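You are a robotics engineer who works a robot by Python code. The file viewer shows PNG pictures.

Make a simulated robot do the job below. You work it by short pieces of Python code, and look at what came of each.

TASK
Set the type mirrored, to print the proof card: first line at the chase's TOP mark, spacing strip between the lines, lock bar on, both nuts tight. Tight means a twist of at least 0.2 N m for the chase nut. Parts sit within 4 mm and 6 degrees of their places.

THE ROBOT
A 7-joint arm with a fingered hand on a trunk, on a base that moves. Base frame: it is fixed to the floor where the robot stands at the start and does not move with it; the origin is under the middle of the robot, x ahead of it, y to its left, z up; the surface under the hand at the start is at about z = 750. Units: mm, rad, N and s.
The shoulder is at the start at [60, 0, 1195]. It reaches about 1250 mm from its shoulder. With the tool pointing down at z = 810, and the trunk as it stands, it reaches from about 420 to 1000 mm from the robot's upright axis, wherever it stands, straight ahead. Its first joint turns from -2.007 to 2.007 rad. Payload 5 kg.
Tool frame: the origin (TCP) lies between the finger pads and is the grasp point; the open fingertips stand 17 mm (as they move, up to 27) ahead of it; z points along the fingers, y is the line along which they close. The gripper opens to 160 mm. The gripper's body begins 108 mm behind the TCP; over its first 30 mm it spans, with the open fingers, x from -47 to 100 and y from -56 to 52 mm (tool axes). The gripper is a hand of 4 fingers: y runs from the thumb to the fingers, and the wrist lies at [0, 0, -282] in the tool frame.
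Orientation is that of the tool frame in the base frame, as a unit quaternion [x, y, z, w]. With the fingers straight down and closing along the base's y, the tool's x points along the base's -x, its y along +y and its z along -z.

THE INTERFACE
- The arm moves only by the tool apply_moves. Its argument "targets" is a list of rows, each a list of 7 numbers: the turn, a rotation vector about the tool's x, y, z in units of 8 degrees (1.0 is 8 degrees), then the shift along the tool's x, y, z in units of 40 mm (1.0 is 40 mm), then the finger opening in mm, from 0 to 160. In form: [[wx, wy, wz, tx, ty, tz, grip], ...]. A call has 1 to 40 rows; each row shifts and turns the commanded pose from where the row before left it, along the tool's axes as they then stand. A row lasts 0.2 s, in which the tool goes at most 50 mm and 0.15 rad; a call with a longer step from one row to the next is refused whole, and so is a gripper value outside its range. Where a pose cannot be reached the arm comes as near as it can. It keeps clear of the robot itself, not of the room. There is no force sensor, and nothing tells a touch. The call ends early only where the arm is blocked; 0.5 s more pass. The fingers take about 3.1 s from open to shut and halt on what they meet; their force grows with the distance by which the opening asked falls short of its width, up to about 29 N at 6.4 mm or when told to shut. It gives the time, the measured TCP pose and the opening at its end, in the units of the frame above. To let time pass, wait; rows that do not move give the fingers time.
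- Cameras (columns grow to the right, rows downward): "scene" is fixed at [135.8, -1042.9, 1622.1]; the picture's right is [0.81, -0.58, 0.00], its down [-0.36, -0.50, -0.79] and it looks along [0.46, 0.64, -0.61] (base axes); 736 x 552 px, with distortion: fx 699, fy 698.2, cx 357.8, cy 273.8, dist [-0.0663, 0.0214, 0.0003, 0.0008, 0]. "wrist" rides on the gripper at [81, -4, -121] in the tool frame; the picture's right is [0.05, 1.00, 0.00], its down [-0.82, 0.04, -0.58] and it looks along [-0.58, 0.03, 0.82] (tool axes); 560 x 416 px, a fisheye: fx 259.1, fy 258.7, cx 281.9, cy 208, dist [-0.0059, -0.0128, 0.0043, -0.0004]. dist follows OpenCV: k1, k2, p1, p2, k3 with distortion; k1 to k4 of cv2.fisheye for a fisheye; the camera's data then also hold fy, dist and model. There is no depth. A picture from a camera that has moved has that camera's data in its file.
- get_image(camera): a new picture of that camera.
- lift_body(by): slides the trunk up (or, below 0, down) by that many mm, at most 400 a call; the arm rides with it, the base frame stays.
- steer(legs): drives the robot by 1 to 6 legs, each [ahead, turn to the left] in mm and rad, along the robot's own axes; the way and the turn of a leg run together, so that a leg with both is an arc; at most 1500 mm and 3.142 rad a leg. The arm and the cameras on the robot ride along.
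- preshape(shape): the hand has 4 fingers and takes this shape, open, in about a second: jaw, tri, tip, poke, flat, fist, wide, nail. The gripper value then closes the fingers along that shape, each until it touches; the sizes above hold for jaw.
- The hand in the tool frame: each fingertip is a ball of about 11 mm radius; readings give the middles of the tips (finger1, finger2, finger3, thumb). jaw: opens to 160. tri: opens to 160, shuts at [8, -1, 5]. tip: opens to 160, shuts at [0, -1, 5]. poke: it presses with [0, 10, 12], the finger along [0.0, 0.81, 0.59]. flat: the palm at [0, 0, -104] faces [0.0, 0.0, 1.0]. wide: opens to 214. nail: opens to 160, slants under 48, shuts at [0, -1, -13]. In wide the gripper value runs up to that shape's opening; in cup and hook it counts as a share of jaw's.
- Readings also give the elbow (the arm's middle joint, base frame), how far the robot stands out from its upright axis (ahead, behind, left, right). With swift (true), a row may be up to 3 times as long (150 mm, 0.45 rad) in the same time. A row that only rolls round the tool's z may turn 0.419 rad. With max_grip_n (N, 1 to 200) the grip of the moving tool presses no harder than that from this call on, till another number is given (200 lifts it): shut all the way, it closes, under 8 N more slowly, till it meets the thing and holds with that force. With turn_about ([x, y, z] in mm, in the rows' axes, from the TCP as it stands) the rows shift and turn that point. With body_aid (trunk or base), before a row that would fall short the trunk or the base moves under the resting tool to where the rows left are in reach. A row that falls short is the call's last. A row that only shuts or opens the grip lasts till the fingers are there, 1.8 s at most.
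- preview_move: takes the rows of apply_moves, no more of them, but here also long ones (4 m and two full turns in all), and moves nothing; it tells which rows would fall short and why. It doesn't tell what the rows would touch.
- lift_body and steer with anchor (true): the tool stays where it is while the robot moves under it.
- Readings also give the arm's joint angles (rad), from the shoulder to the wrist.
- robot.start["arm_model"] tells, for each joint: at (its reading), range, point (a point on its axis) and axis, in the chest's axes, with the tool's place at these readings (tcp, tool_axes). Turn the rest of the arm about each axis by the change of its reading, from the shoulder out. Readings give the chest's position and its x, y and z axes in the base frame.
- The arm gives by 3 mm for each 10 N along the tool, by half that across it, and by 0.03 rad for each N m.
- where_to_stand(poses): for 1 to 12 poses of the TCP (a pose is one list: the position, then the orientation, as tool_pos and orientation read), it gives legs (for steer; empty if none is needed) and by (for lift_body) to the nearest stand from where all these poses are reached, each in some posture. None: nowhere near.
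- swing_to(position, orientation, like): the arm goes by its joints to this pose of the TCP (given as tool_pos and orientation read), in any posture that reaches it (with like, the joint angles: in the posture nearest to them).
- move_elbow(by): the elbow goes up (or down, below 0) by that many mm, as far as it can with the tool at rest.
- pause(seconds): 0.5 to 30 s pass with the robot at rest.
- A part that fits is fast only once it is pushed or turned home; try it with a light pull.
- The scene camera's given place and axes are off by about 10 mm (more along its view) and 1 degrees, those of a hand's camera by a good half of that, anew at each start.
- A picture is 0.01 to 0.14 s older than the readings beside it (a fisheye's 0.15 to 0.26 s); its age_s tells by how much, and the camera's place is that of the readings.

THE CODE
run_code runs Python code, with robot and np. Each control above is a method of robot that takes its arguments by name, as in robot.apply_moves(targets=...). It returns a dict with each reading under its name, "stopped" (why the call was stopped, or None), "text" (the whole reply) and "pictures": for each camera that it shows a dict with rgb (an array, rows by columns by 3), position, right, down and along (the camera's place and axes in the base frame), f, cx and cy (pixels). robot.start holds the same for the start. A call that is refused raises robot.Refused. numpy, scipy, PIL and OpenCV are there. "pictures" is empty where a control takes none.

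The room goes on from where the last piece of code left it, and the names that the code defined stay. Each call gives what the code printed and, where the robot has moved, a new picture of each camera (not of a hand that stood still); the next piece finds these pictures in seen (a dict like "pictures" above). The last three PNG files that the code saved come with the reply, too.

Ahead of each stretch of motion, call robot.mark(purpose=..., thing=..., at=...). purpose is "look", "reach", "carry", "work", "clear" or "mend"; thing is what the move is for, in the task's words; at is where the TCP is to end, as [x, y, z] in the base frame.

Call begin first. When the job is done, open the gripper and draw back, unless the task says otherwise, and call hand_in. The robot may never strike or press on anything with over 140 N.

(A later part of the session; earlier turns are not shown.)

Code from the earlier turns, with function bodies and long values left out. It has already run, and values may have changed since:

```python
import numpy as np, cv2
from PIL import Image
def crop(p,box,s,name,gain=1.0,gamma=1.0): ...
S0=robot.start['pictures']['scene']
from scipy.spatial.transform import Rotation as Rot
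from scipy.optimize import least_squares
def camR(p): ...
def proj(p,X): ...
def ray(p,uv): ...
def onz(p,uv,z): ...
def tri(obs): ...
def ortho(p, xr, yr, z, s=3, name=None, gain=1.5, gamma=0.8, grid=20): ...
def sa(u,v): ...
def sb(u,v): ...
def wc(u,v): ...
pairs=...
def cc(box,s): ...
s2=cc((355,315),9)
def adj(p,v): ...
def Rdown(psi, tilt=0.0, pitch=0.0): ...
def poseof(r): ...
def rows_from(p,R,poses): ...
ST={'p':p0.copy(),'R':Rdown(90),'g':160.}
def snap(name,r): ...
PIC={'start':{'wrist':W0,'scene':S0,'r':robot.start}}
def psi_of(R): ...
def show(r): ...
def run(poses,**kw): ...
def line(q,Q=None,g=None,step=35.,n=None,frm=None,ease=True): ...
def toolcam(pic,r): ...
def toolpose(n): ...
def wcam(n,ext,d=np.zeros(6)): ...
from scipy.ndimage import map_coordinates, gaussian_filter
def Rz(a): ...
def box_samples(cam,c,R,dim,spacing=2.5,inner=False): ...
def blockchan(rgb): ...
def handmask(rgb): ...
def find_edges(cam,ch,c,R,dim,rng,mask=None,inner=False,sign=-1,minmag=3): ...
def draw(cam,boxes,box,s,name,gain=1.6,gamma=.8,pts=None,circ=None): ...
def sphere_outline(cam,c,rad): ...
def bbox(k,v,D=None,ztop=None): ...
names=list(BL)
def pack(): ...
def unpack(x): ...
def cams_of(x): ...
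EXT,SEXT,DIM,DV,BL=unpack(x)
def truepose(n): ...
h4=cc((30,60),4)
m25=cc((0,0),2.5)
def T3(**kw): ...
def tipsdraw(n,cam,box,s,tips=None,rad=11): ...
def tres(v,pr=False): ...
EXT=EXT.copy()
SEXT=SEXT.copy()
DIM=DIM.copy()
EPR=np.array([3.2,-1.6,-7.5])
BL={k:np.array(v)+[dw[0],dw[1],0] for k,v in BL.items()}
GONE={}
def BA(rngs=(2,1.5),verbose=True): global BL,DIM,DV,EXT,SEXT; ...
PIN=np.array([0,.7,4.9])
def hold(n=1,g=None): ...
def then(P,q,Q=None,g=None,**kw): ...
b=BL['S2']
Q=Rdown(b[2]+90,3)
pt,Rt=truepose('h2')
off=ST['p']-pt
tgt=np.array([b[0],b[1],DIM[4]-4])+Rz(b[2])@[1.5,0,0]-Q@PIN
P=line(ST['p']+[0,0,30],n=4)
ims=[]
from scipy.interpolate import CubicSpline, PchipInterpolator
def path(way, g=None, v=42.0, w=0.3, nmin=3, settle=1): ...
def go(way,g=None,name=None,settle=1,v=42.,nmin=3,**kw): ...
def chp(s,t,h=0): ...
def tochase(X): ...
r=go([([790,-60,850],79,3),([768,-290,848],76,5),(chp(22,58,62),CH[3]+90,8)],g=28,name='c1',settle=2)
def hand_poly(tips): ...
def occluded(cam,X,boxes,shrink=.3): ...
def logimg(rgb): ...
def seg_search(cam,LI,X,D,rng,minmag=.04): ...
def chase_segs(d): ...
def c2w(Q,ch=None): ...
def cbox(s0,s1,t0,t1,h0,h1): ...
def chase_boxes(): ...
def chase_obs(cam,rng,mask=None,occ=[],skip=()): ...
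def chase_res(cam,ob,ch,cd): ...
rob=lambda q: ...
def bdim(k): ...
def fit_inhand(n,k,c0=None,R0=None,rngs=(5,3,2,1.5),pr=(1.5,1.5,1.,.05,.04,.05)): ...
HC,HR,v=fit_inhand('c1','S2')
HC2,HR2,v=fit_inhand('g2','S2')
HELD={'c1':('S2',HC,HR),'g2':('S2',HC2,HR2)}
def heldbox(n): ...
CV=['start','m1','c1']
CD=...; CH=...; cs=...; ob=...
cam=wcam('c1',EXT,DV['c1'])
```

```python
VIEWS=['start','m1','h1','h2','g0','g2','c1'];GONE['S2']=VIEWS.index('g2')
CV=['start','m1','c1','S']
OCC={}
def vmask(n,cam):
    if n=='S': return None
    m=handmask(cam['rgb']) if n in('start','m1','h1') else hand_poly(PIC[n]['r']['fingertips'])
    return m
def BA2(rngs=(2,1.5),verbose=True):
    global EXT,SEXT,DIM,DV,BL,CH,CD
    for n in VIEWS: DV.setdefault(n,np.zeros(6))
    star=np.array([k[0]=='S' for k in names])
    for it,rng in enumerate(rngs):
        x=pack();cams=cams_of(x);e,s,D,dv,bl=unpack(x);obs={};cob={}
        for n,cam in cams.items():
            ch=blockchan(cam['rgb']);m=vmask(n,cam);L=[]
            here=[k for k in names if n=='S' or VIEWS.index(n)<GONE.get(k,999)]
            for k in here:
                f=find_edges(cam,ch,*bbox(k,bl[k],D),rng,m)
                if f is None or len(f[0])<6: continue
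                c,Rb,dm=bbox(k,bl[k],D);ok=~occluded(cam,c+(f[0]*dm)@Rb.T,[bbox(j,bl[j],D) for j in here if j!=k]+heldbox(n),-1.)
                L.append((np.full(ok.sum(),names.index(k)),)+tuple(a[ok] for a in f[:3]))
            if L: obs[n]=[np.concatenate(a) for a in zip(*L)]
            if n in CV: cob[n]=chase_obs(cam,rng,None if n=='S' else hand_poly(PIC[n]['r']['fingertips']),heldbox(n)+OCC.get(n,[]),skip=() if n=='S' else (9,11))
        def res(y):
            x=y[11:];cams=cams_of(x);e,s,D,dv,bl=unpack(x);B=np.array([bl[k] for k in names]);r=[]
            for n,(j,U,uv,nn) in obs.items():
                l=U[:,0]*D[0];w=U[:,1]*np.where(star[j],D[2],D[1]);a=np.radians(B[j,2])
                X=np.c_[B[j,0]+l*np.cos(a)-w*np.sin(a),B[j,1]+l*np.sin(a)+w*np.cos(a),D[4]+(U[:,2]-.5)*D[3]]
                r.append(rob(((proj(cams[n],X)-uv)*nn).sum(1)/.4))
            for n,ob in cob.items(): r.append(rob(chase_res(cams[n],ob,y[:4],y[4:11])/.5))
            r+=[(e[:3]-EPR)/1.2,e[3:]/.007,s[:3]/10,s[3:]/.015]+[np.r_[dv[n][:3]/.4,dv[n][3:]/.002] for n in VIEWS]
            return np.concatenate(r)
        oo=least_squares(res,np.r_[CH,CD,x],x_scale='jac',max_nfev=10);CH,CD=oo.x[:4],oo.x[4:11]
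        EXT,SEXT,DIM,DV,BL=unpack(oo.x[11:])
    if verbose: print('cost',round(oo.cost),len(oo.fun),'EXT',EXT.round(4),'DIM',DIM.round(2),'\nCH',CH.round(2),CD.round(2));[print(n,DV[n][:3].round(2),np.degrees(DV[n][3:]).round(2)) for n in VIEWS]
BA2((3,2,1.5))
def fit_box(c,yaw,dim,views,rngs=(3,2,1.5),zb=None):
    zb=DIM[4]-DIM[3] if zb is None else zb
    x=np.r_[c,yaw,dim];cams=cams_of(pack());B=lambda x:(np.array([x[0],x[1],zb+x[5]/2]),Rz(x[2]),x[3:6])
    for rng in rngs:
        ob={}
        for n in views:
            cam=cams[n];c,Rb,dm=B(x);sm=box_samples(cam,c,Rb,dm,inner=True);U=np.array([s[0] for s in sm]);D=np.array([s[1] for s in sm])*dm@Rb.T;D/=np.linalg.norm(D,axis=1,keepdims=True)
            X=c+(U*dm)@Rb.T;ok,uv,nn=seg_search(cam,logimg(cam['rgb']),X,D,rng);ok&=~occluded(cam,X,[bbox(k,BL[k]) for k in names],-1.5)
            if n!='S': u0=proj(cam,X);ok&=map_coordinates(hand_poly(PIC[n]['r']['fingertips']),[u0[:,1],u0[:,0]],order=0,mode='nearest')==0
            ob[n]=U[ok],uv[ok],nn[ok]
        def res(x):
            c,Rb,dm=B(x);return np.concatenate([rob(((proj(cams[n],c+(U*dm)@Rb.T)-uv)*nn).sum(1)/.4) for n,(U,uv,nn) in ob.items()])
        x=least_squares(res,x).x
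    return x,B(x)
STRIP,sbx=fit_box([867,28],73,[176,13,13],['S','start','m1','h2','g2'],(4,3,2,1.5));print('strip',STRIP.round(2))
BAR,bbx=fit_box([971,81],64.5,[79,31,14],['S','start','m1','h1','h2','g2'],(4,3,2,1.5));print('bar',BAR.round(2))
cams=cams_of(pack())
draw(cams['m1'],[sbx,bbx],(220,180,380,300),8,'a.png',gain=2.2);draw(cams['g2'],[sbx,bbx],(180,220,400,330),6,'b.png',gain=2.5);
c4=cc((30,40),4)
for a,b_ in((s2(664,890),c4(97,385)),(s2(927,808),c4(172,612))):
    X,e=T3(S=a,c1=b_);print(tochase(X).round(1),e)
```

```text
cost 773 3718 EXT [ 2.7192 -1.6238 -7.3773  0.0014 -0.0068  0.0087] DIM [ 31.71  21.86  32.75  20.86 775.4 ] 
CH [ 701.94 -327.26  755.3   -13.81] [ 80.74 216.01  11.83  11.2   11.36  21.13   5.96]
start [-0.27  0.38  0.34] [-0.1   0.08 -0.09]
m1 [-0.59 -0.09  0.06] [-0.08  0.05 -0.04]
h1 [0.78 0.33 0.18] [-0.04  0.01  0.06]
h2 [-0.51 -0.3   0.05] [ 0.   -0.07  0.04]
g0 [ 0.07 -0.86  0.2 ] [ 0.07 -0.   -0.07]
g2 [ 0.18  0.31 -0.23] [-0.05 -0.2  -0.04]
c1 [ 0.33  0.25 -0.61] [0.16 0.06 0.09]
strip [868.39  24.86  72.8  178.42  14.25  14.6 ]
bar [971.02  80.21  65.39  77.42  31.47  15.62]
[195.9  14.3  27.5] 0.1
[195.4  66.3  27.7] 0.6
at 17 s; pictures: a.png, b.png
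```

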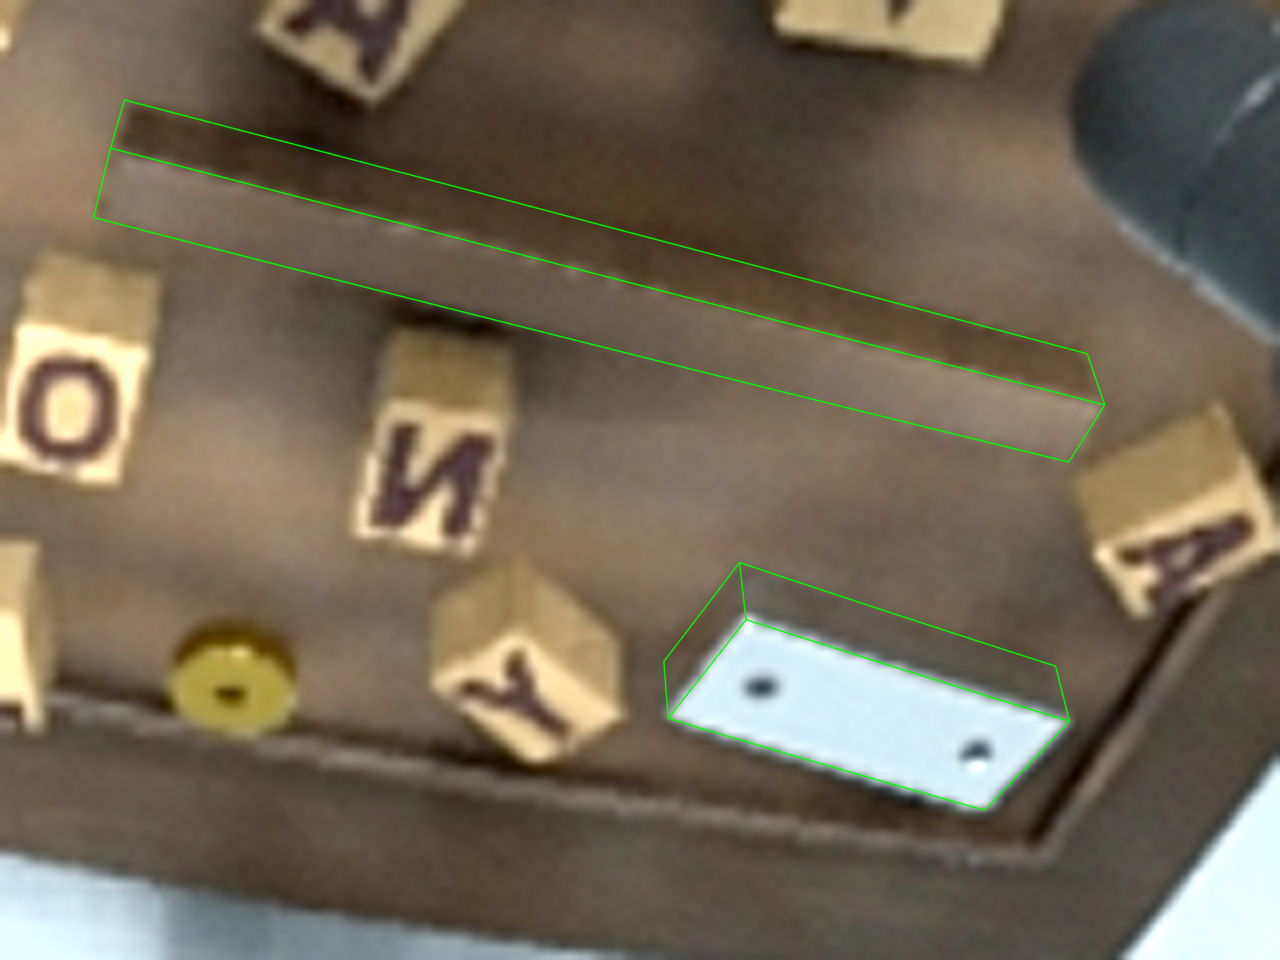

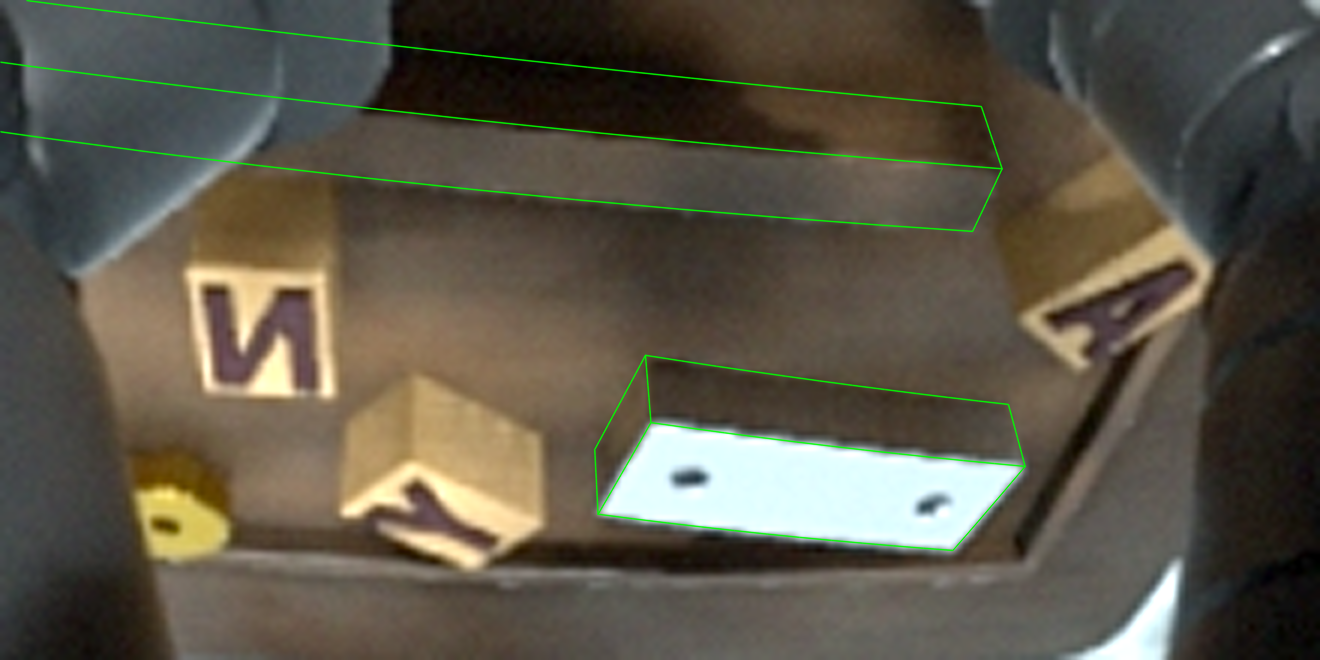

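```python
PL={}   # placed: name -> [s,t,dyaw]
SETX=[] # other placed boxes
def pbox(k,v=None):
    v=PL[k] if v is None else v;d=bdim(k);return c2w([v[0],v[1],d[2]/2]),Rz(CH[3]+v[2]),d
def placed_boxes(): return [pbox(k) for k in PL]+list(SETX)
def locate(n,rngs=(4,2.5,1.5),extra=[]):
    DV[n]=np.zeros(6);m=hand_poly(PIC[n]['r']['fingertips'])
    for rng in rngs:
        cam=wcam(n,EXT,DV[n]);ob=chase_obs(cam,rng,m,heldbox(n)+placed_boxes()+extra,skip=(9,11))
        oo=least_squares(lambda d:np.r_[rob(chase_res(wcam(n,EXT,d),ob,CH,CD)/.5)*.6,d[:3]/.7,d[3:]/.0025],DV[n],x_scale='jac');DV[n]=oo.x
    return ob
def corners(bx):
    c,R,d=bx;U=np.array([[a,b,h] for h in(-.5,.5) for a,b in((-.5,.5),(.5,.5),(-.5,-.5),(.5,-.5))]);return tochase(c+(U*d)@R.T)
def boxrep(bx):
    c,R,d=bx;e=Rot.from_matrix(Rz(CH[3]).T@R).as_euler('ZYX',degrees=True);C=corners(bx)
    return 'centre %s yaw %.1f pitch %.1f roll %.1f | s %.1f..%.1f t %.1f..%.1f low %.1f'%(tochase(c).round(1),e[0],e[1],e[2],C[:4,0].min(),C[:4,0].max(),C[:4,1].min(),C[:4,1].max(),C[:,2].min())
def measure(n,k,prev=None,pic='a.png',box=(130,70,400,270),s=5):
    c,Rb,v=fit_inhand(n,k,*(HELD[prev][1:] if prev else ()),**({'rngs':(2.5,1.5,1.5),'pr':(.7,.7,.5,.03,.03,.03)} if prev else {}));HELD[n]=(k,c,Rb)
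    ob=locate(n);print(n,'inhand',c.round(1),np.degrees(v[3:]).round(1),'DV',DV[n][:3].round(1),np.degrees(DV[n][3:]).round(2),len(ob[0]),'true-cmd',(truepose(n)[0]-ST['p']).round(1));print('  ',boxrep(heldbox(n)[0]))
    if pic: draw(wcam(n,EXT,DV[n]),heldbox(n)+placed_boxes(),box,s,pic,gain=2.2,pts=ob[2])
def place_pose(n,sl,t,h0,th,yaw=0.):
    k,c,Rb=HELD[n];d=bdim(k);a=np.radians(th)
    B=Rz(CH[3]+yaw)@Rot.from_euler('x',a).as_matrix()
    e=c2w([sl,t,h0+d[1]*np.sin(a)]);cen=e-B@np.array([0,d[1]/2,-d[2]/2])
    R=B@Rb.T;return cen-R@c,R
def angs(R,near):
    f=lambda a:Rot.from_matrix(Rdown(*a).T@R).as_rotvec()
    return least_squares(f,np.array(near,float)).x
def corrected(n,p,R,gain=1.):
    pt,Rt=truepose(n);dR=Rot.from_matrix(ST['R']@Rt.T).as_rotvec()
    return p+gain*(ST['p']-pt),Rot.from_rotvec(dR*gain).as_matrix()@R
def tipsrep(n):
    p,R=truepose(n);return np.round([tochase(p+R@np.array(t)) for t in PIC[n]['r']['fingertips']],1).tolist()
measure('c1','S2',pic=None)
T1=CD[0]-16-.8
p,R=place_pose('c1',2.0,T1-1,14,7);a=angs(R,ST['ang']);print(tochase(p),a)
r=go([(p,*a)],name='c2',v=16);measure('c2','S2','c1');print(tipsrep('c2'))
```

```text
c1 inhand [ 1.1  0.8 11.6] [-0.3  0.8  0.4] DV [ 0.4  0.3 -0.7] [0.13 0.02 0.05] 225 true-cmd [-1.3 -0.5  0.9]
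   centre [20.6 56.  52.2] yaw -0.5 pitch 1.0 roll 5.3 | s 3.1..36.1 t 39.8..71.9 low 40.0
[22.3114298  63.90950053 37.73816477] [76.43992966  9.65483686  0.89807   ]
t 18.6 pos [ 756.9 -364.   792.5] err [-1.8  0.2 -0.5] rerr [ 0.04 -0.03 -0.12] psi 76.5 g 31.1 stop None 
 tips [[30.8, 101.3, 3.4], [-0.9, 26.0, 6.3], [-29.9, 101.4, 2.8], [0.2, -26.1, 4.6]] q [0.789, 1.129, 0.414, 1.349, -0.302, 0.766, -1.705]
c2 inhand [ 1.1  0.8 11.6] [ 0.2 -0.1 -0.1] DV [-0.  -0.1  0.1] [-0.03  0.11 -0.07] 225 true-cmd [-1.5 -0.9 -0.4]
   centre [20.9 61.7 26. ] yaw 0.1 pitch -0.1 roll 6.7 | s 3.3..36.0 t 45.8..77.7 low 13.7
[[-76.7, 31.2, 50.3], [-3.1, 63.4, 35.4], [-77.0, 91.8, 51.9], [48.6, 62.7, 28.5]]
at 19 s; pictures: scene, wrist, a.png
```

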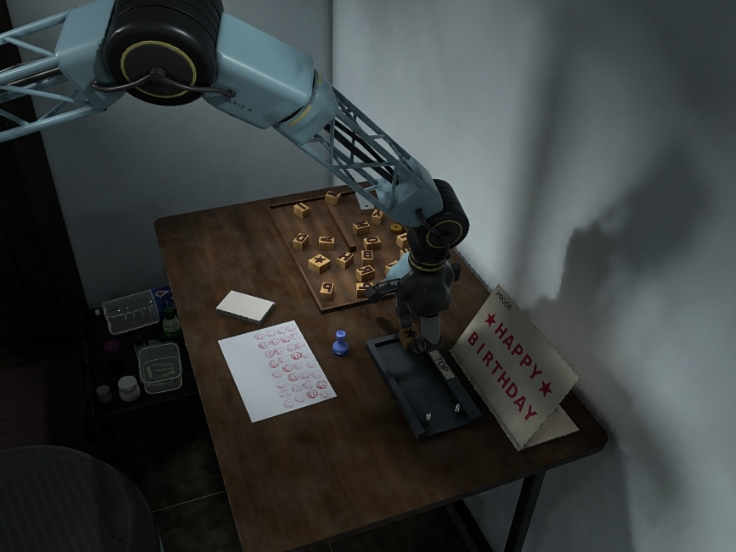

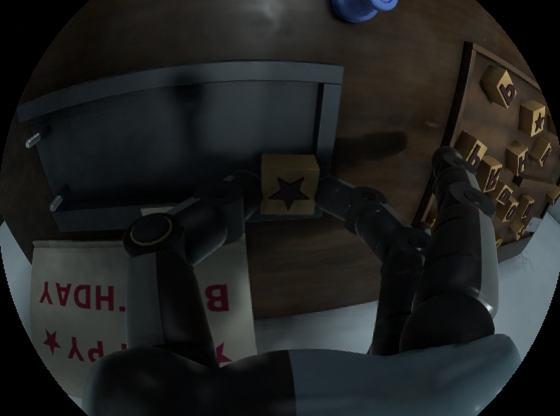

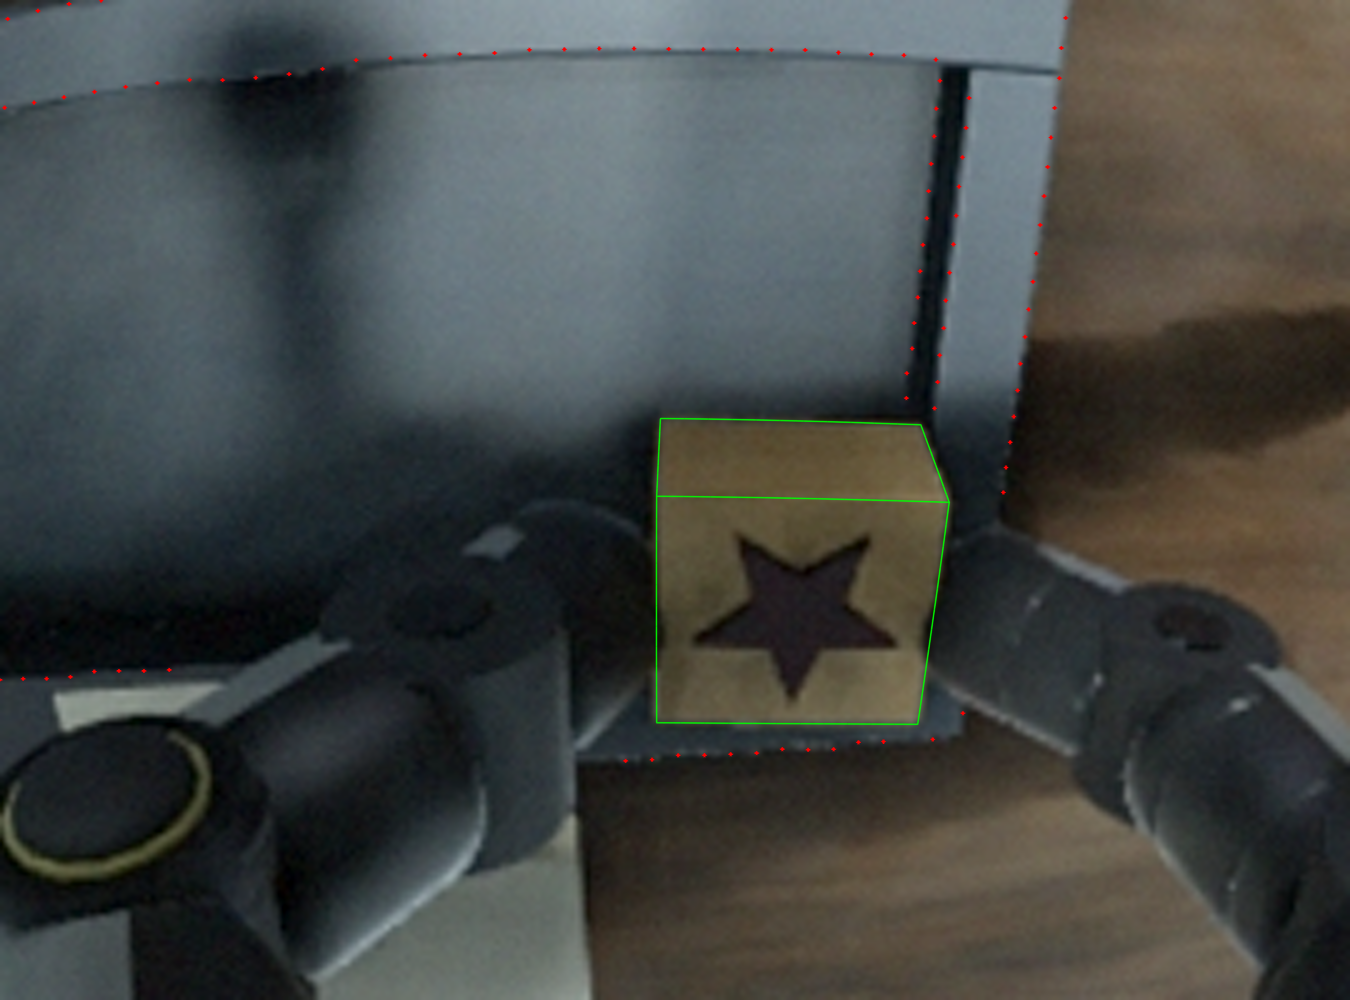

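```python
p,R=corrected('c2',*place_pose('c2',.5,T1,1.0,7));a=angs(R,ST['ang'])
mid=p+Rz(CH[3])@[-.5,-.8,7]
r=go([(mid,*a),(p,*a)],name='c3',v=8);measure('c3','S2','c2');print(tipsrep('c3'))
```

```text
t 19.9 pos [ 760.  -363.2  781.3] err [-1.5 -1.1  0.9] rerr [0.1  0.07 0.16] psi 76.6 g 31.1 stop None 
 tips [[30.8, 101.3, 3.4], [0.3, 25.4, 6.3], [-29.9, 101.4, 2.8], [0.2, -26.1, 4.6]] q [0.782, 1.152, 0.414, 1.325, -0.3, 0.775, -1.705]
c3 inhand [ 1.4  0.8 11.5] [ 0.2 -1.5  0.3] DV [-0.3 -0.2  0.7] [-0.11  0.12 -0.05] 215 true-cmd [-1.7 -2.3  1.6]
   centre [19.5 63.8 15.5] yaw -0.4 pitch -1.1 roll 6.8 | s 1.8..34.7 t 48.0..79.9 low 2.9
[[-78.1, 33.7, 40.3], [-3.9, 64.7, 24.8], [-78.3, 94.4, 41.4], [47.1, 65.0, 17.7]]
at 20 s; pictures: scene, wrist, a.png
```

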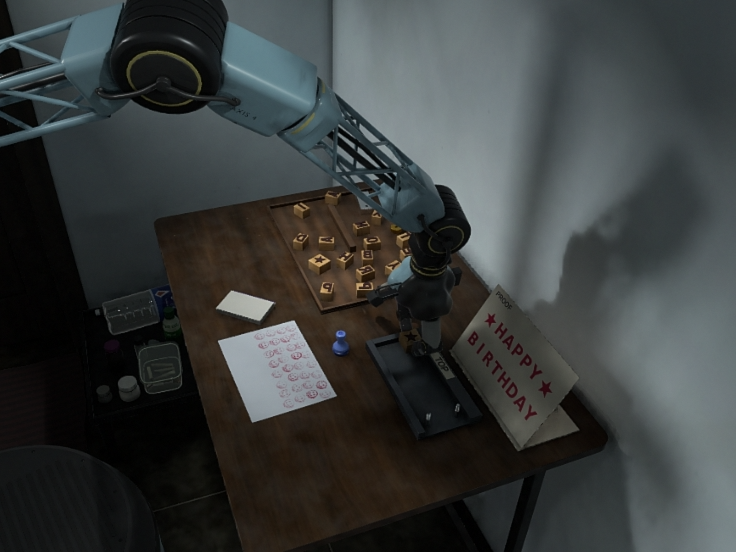

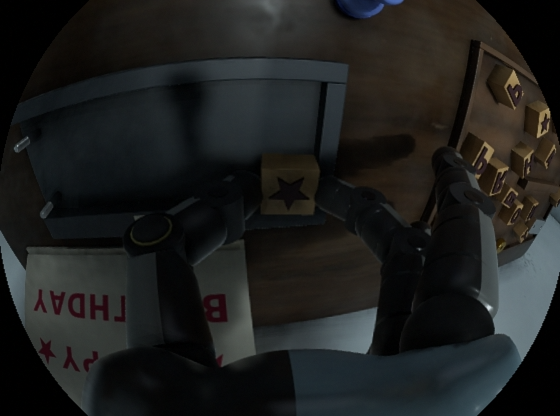

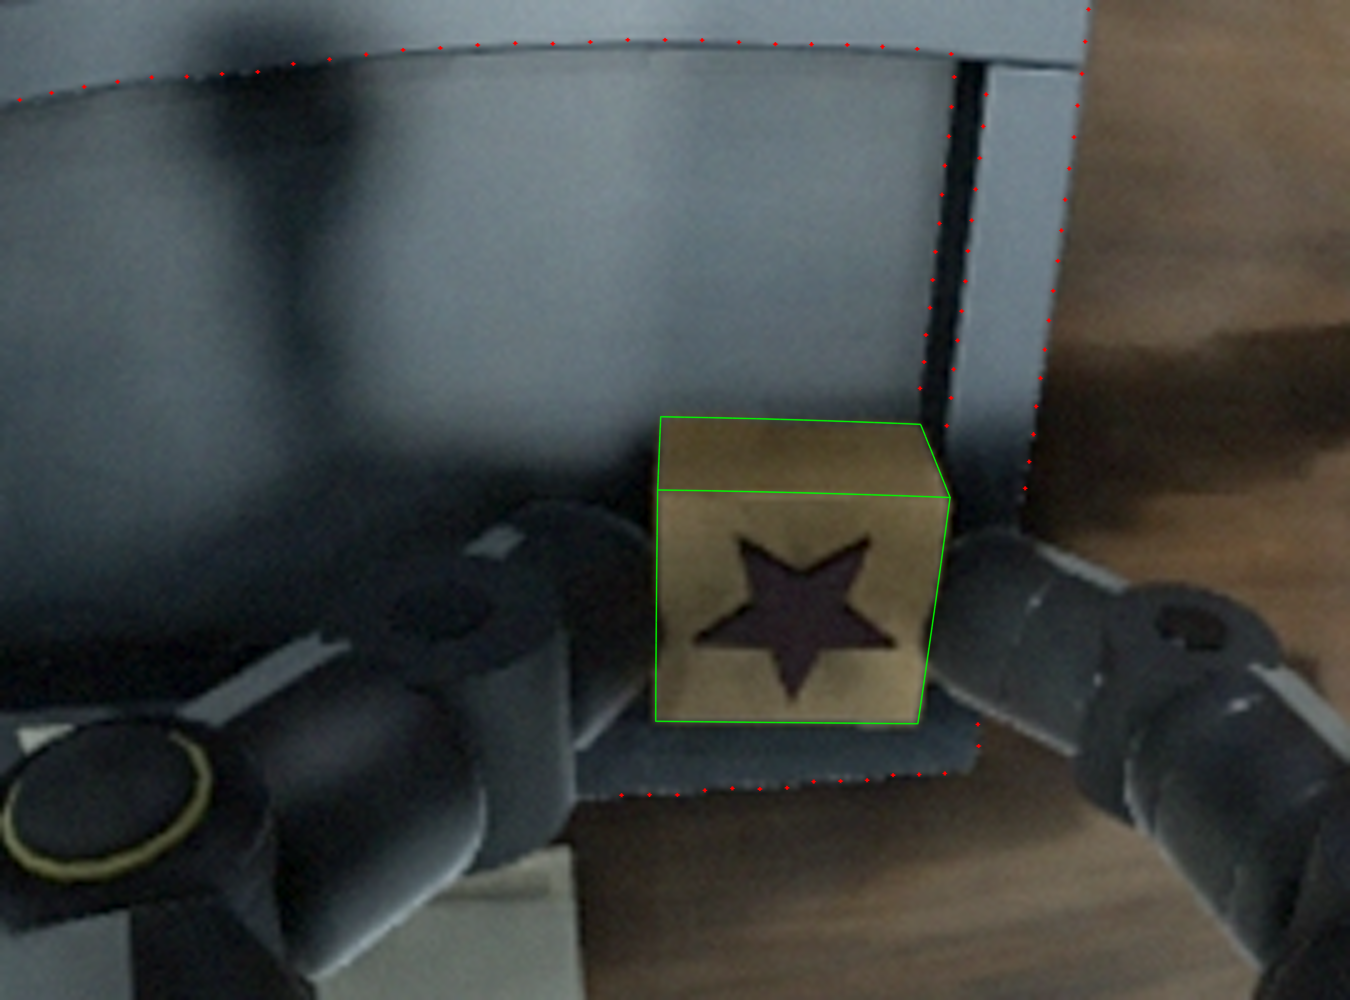

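```python
def fit_placed(n,ks,rngs=(3,2,1.5),cam=None,mask=True):
    cam=cam or wcam(n,EXT,DV[n]);ch=blockchan(cam['rgb']);m=hand_poly(PIC[n]['r']['fingertips']) if mask else None
    for k in ks:
        v=np.array(PL[k],float)
        for rng in rngs:
            c,Rb,d=pbox(k,v);f=find_edges(cam,ch,c,Rb,d,rng,m,inner=False,minmag=3)
            if f is None: break
            U,uv,nn,sil=f;X=c+(U*d)@Rb.T
            ok=~occluded(cam,X,[pbox(j) for j in PL if j!=k]+heldbox(n),-1.5)&~occluded(cam,X,chase_boxes()[:3]+SETX,-.5)
            # drop edges that are backed by a neighbour
            o_=np.array(cam['position']);ok&=~occluded(cam,o_+(X-o_)*1.25,[pbox(j) for j in PL if j!=k],-1.)
            U,uv,nn=U[ok],uv[ok],nn[ok];v0=np.array(PL[k],float)
            def res(v):
                c,Rb,d=pbox(k,v);return np.r_[rob(((proj(cam,c+(U*d)@Rb.T)-uv)*nn).sum(1)/.4),(v-v0)/[2,2,3]]
            v=least_squares(res,v).x
        PL[k]=v;print(k,v.round(1),len(U),'s %.1f..%.1f'%(v[0]-d[1]/2,v[0]+d[1]/2))
def release(w,name,shift=(0,0,0),up=28,op=8):
    p=ST['p']+Rz(CH[3])@np.array([shift[1],-shift[0],shift[2]])
    P=line(p,n=2) if np.any(shift) else []
    robot.mark(purpose='clear',thing='type block',at=[float(v) for v in p+[0,0,up]])
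    P+=[(p,ST['R'],w+op)]*2
    P=then(P,p+[0,0,up],n=4);r=run(P+[P[-1]]);show(r);snap(name,r);return r
r=release(33,'r1',(-1.3,0,-1.3))
PL['S2']=[17.5,64,0];locate('r1');fit_placed('r1',['S2'])
draw(wcam('r1',EXT,DV['r1']),placed_boxes(),(130,70,400,270),5,'a.png',gain=2.2)
crop(S0,(370,145,420,195),12,'b.png',1.4,1.5);crop(PIC['m1']['wrist'],(335,285,395,345),10,'c.png',1.4,1.5)
```

```text
t 23.0 pos [ 761.6 -361.8  806.3] err [-0.2 -1.  -0.8] rerr [-0.02  0.09  0.16] psi 76.6 g 40.9 stop None 
 tips [[29.9, 121.4, -11.2], [0.1, 31.2, 5.5], [-30.3, 120.7, -10.8], [-0.7, -33.3, 3.8]] q [0.785, 1.115, 0.421, 1.344, -0.295, 0.794, -1.7]
S2 [20.2 64.4 -0.5] 48 s 3.8..36.7
at 23 s; pictures: scene, wrist, a.png, b.png, c.png
```

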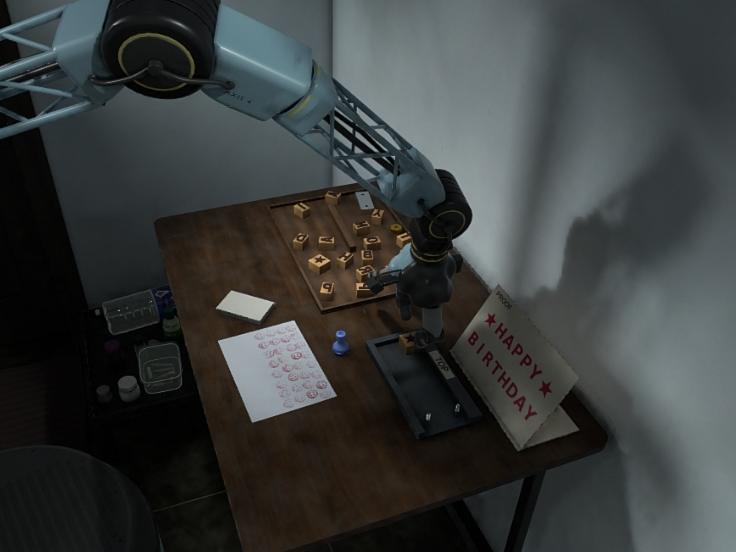

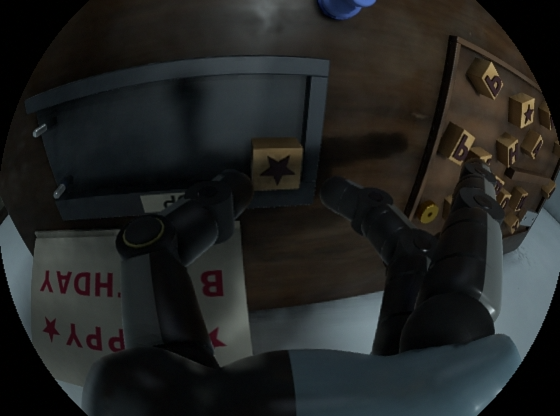

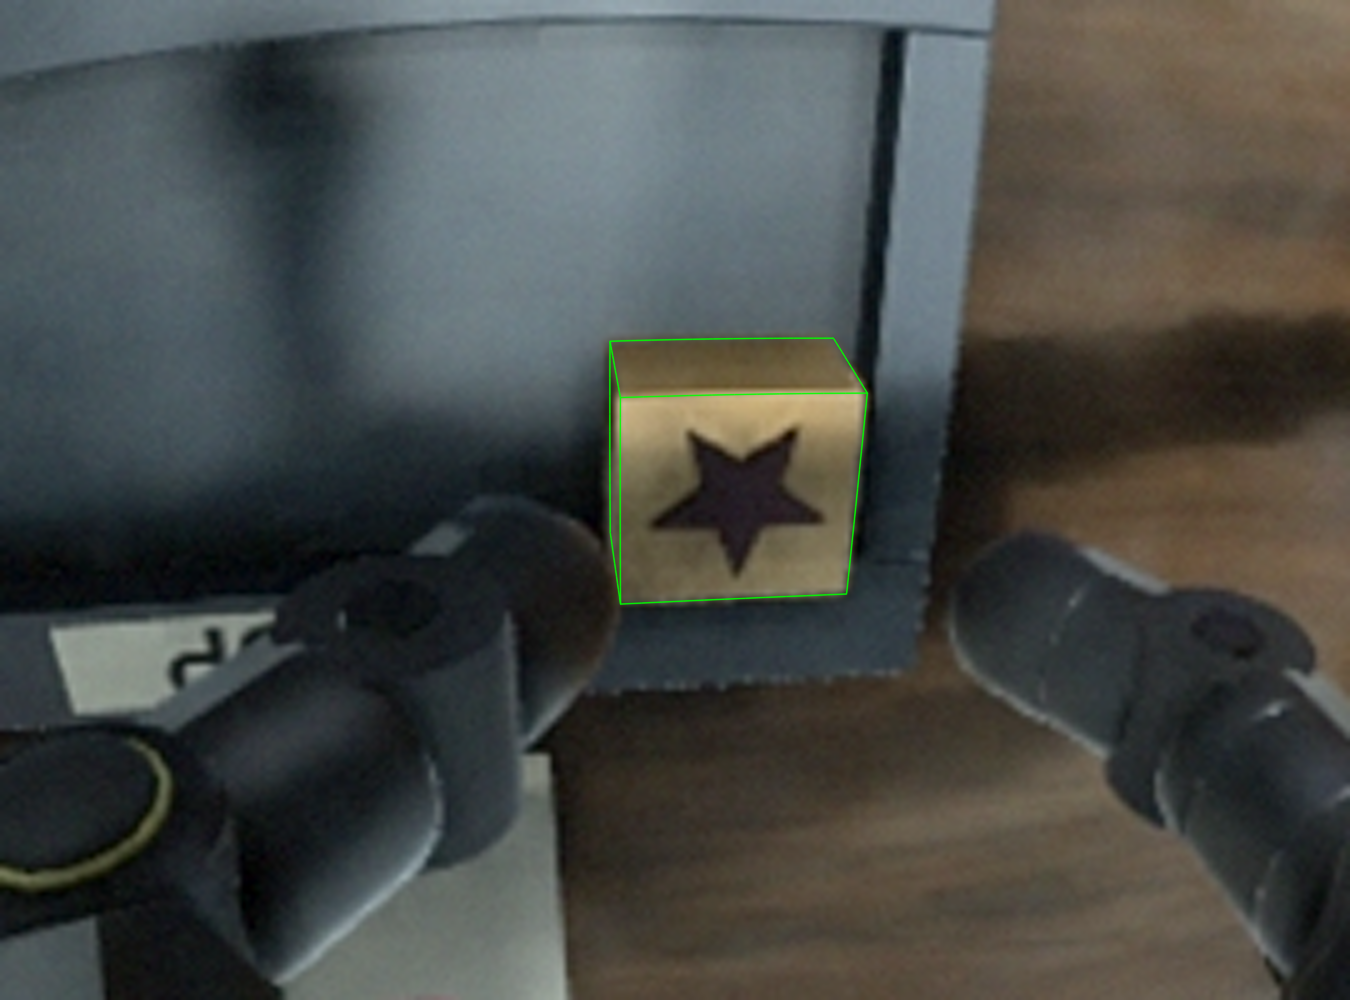

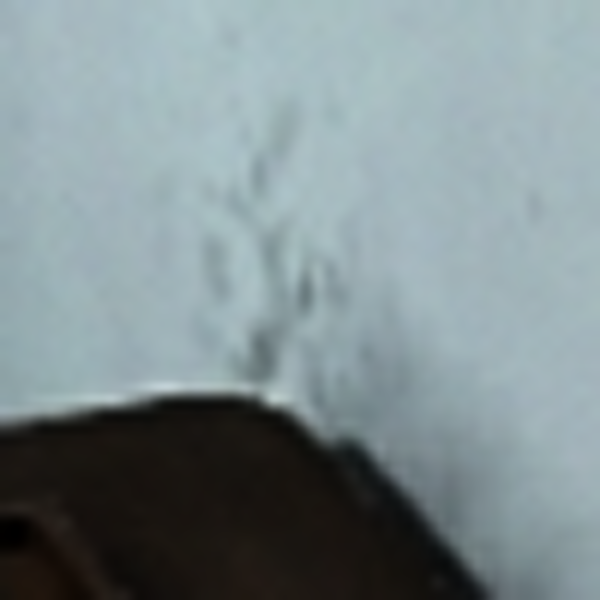

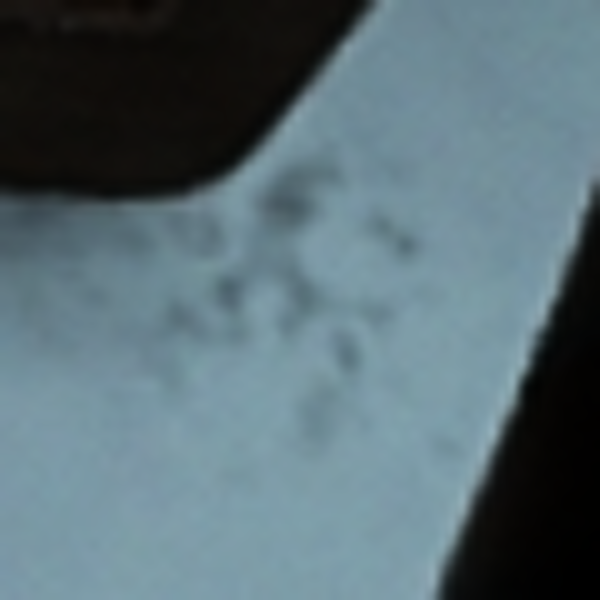

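```python
cams=cams_of(pack());sA=cc((370,145),12);mA=cc((335,285),10)
for a,b_ in(((305,290),(228,293)),((262,352),(283,205)),((262,175),(347,350))):
    X,e=T3(S=sA(*a),m1=mA(*b_));print('wall',X,e,X[:2]@[.966,-.259])
E_=onz(cams['S'],[[400,183],[440,232],[470,268],[590,415]],749.5);print(E_.round(),E_[:,:2]@[.966,-.259])
NUT=[T3(S=sa(860,636),start=wc(143,611),h1=h4(173,623))[0],T3(S=sa(817,311),start=wc(637,862),h1=h4(693,888),m1=m25(622,666))[0]];print(NUT)
def boxdist(X,bx):
    c,R,d=bx;q=np.abs((np.asarray(X)-c)@R)-d/2;return np.linalg.norm(np.maximum(q,0),axis=-1)+np.minimum(q.max(-1),0)
TC=[T3(S=sa(*pairs[k][0]),start=wc(*pairs[k][1]))[0] for k in('trayc1','trayc2','trayc3')];print(TC)
def tray_obst(skip):
    O={k:bbox(k,BL[k]) for k in names if k not in skip}
    if 'strip' not in skip: O['strip']=sbx
    if 'bar' not in skip: O['bar']=bbx
    for i,q in enumerate(NUT):
        if 'nut%d'%i not in skip: O['nut%d'%i]=(np.array([q[0],q[1],761]),np.eye(3),np.array([23,23,13.]))
    return O
def tipsat(g): return [(np.array([0,g/2+10.7,6.2]),10),(np.array([0,-g/2-12.4,3.6]),13),(np.array([30,119,-9.5]),10),(np.array([-30,119,-9.5]),10)]
def clear(p,R,g,O):
    out=[]
    for t,a in tipsat(g):
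        X=p+R@t;d={k:boxdist(X,b)-a for k,b in O.items()};k=min(d,key=d.get);out.append('%s %.0f'%(k,d[k]))
    return out,'wall n %.0f'%max((p+R@t)[:2]@[.966,-.259]+a for t,a in tipsat(g))
def pickpose(k,depth=4,flip=0,along=0,tilt=3):
    b=BL[k];psi=(b[2]+90+180*flip+170)%360-170;Q=Rdown(psi,tilt)
    return np.array([b[0],b[1],DIM[4]-depth])+Rz(b[2])@[along,0,0]-Q@PIN,psi,Q
gone=['S2']
for k in['Y1','P1','P2','A1','H1','S1','strip','Y2','A2','D','H2','T','R','I','B']:
    gone.append(k)
    if k=='strip': continue
    for fl in((0,1) if k[0] in'HI' or k=='Y2' else(0,)):
        p,psi,Q=pickpose(k,flip=fl);print(k,fl,round(psi),clear(p,Q,bdim(k)[1]+8,tray_obst(gone)))
```

```text
wall [1129.8  166.6  763.4] 0.2 1048.2374
wall [1133.7  184.9  738.8] 0.1 1047.2650999999998
wall [1138.2  193.7  776. ] 0.2 1049.3328999999999
[[1112.  122.  750.]
 [1054. -101.  750.]
 [1019. -240.  749.]
 [ 910. -655.  750.]] [1042.85193951 1043.94172275 1045.99992644 1049.24228595]
[array([ 858.6, -213. ,  767.5]), array([966.8, -48.6, 766.9])]
[array([ 680.2, -188.5,  759. ]), array([ 939.3, -254.9,  759.1]), array([1036.6,  130.9,  758.4])]
Y1 0 -82 (['nut0 -1', 'B 11', 'H2 46', 'nut0 59'], 'wall n 968')
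P1 0 59 (['R 1', 'R 50', 'H1 7', 'B 7'], 'wall n 873')
P2 0 138 (['S1 55', 'R 48', 'S1 122', 'S1 77'], 'wall n 768')
A1 0 -127 (['S1 19', 'strip 21', 'R 33', 'S1 24'], 'wall n 803')
H1 0 113 (['S1 15', 'B 1', 'D 15', 'D 8'], 'wall n 828')
H1 1 -67 (['B 6', 'S1 12', 'nut0 21', 'nut0 25'], 'wall n 904')
S1 0 -79 (['R 45', 'D 27', 'R 15', 'R 52'], 'wall n 831')
Y2 0 -49 (['nut1 19', 'bar 6', 'nut1 73', 'T 35'], 'wall n 1047')
Y2 1 131 (['bar 10', 'nut1 13', 'I 31', 'A2 9'], 'wall n 959')
A2 0 -144 (['I 47', 'bar 30', 'N 50', 'I 20'], 'wall n 883')
D 0 -57 (['N 98', 'I 86', 'O 15', 'B 28'], 'wall n 848')
H2 0 113 (['E 23', 'nut0 49', 'B 7', 'O 8'], 'wall n 973')
H2 1 -67 (['nut0 50', 'E 18', 'nut0 140', 'nut0 118'], 'wall n 1049')
T 0 88 (['nut1 4', 'E 4', 'N 19', 'bar 26'], 'wall n 966')
R 0 88 (['B 7', 'nut0 31', 'B 74', 'O 29'], 'wall n 842')
I 0 188 (['N 134', 'bar 97', 'N 177', 'N 214'], 'wall n 806')
I 1 8 (['bar 103', 'N 133', 'bar 56', 'bar 19'], 'wall n 897')
B 0 149 (['O 37', 'O 31', 'O 129', 'O 109'], 'wall n 884')
at 23 s; pictures: none, as the robot has not moved
```

```python
_TL,_TR,_BR=np.array([894,-424,882.]),np.array([834,-656,883.]),np.array([753,-637,750.])
u_=(_TR-_TL);v_=(_BR-_TR);v_=v_-u_*(u_@v_)/(u_@u_);Lu,Lv=np.linalg.norm(u_),np.linalg.norm(v_)
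CARD=((_TL+_BR)/2,np.c_[u_/Lu,v_/Lv,np.cross(u_/Lu,v_/Lv)],np.array([Lu+6,Lv+6,8]))
FIX={'card':CARD,'stamp':(np.array([651,-295,772.]),np.eye(3),np.array([32,32,44.])),'wall':(np.array([1130,167,1000.])+Rz(-14)@[50,-400,0],Rz(-14),np.array([100,2500,1000.]))}
def handspheres(g):
    S=list(tipsat(g))
    S+=[(np.array([0,-g/2-28,-18]),15),(np.array([0,-g/4-58,-44]),19),(np.array([0,-52,-80]),16),(np.array([0,g/2+27,-15]),13),(np.array([0,g/4+56,-42]),14)]
    for x in(-30,30): S+=[(np.array([x,108,-33]),15),(np.array([x,88,-62]),16),(np.array([x,60,-92]),16)]
    for x in(-25,25):
        for y in(-32,32): S+=[(np.array([x,y,-128]),28)]
    S+=[(np.array([82,-4,-125]),24),(np.array([0,0,-200]),40),(np.array([0,0,-280]),55)]
    return np.array([s[0] for s in S],float),np.array([s[1] for s in S],float)
def check(P,O=None,held=None):
    O=dict(FIX,**(O or {}));best={}
    for p,R,g in P:
        C,a=handspheres(max(g,held or 0));X=p+C@R.T
        for k,b in O.items(): best[k]=min(best.get(k,1e9),(boxdist(X,b)-a).min())
    return {k:round(v) for k,v in sorted(best.items(),key=lambda kv:kv[1])[:5]}
GONEL=['S2']
def best_along(k,fl,depth=4):
    O=tray_obst(GONEL+[k]);sc=[]
    for al in(0,-1,1,-2,2,-3,3):
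        p,psi,Q=pickpose(k,depth,fl,al);sc.append(min(5,min(boxdist(p+Q@t,b)-a for t,a in tipsat(bdim(k)[1]+8)[:2] for b in O.values()))-.05*abs(al))
    return (0,-1,1,-2,2,-3,3)[int(np.argmax(sc))]
def reach_way(p,psi,tilt=3,hover=30):
    a0=ST['ang'];p0_=ST['p'];top=p+[0,0,hover]
    A=p0_+(top-p0_)*.25;A[2]=828;Bq=p0_+(top-p0_)*.85;Bq[2]=max(826,top[2]+12)
    da=psi-a0[0];f1=.12 if abs(da)>70 else .25
    return [(A,a0[0]+da*f1,a0[1]*.7+tilt*.3),(Bq,a0[0]+da*.9,tilt),(top,psi,tilt)]
k='Y1';al=best_along(k,0);p,psi,Q=pickpose(k,4,0,al);print(al,p,psi)
way=reach_way(p,psi);P=path(way,30);print(len(P),check(P,tray_obst(GONEL)))
print(robot.preview_move(targets=rows_from(ST['p'],ST['R'],P))['text'])
robot.mark(purpose='reach',thing='Y type block',at=p.tolist())
r=go(way,30,'y1h');VIEWS+=['r1','y1h'];CV.insert(0,'r1');OCC['r1']=placed_boxes();BA2((4,3,1.5));print(BL[k])
cam=wcam('y1h',EXT,DV['y1h']);pp,RR=truepose('y1h')
draw(cam,[bbox(j,BL[j]) for j in names if j not in GONEL],(130,70,430,290),5,'a.png',gain=2,circ=[sphere_outline(cam,pp+RR@np.array(r['fingertips'][i]),a) for i,a in((1,10),(3,13))]);
```

```text
-3 [ 872.16527703 -167.31679476  776.25789938] -81.56369087254188
24 {'Y1': 18, 'B': 23, 'nut0': 25, 'H2': 29, 'R': 34}
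every row is in reach
fingertips at the last pose, as now bent (base frame): [[918.0, -282.0, 824.0], [876.0, -199.0, 801.0], [859.0, -291.0, 824.0], [866.0, -135.0, 800.0]]
t 28.0 pos [ 871.6 -168.5  807.3] err [-0.6 -1.2  1. ] rerr [ 0.23  0.12 -0.18] psi -81.7 g 30.6 stop None 
 tips [[29.9, 123.8, -13.3], [-0.3, 25.4, 5.4], [-29.5, 125.3, -14.8], [-0.9, -27.8, 3.6]] q [-0.026, 1.143, -0.387, 1.243, 0.422, 0.817, 0.991]
cost 991 4477 EXT [ 2.7349 -1.7565 -7.4342  0.0005 -0.0064  0.0079] DIM [ 31.81  21.99  32.83  20.79 775.22] 
CH [ 702.16 -327.02  755.16  -13.81] [ 80.68 215.77  11.97  11.16  11.35  21.33   5.7 ]
start [-0.18  0.25  0.25] [-0.12  0.04 -0.09]
m1 [-0.55 -0.19  0.12] [-0.1   0.02 -0.04]
h1 [0.82 0.34 0.35] [-0.02  0.02  0.07]
h2 [-0.52 -0.24  0.2 ] [ 0.02 -0.06  0.05]
g0 [ 0.05 -0.76  0.27] [ 0.06  0.   -0.05]
g2 [ 0.18  0.38 -0.08] [-0.03 -0.18 -0.03]
c1 [ 0.61  0.48 -0.86] [0.09 0.   0.06]
r1 [-0.41 -0.24  0.47] [ 0.09  0.12 -0.  ]
y1h [-0.01  0.01 -0.74] [-0.01  0.03  0.02]
[ 869.54197804 -168.30446043  187.94749004]
at 28 s; pictures: scene, wrist, a.png
```

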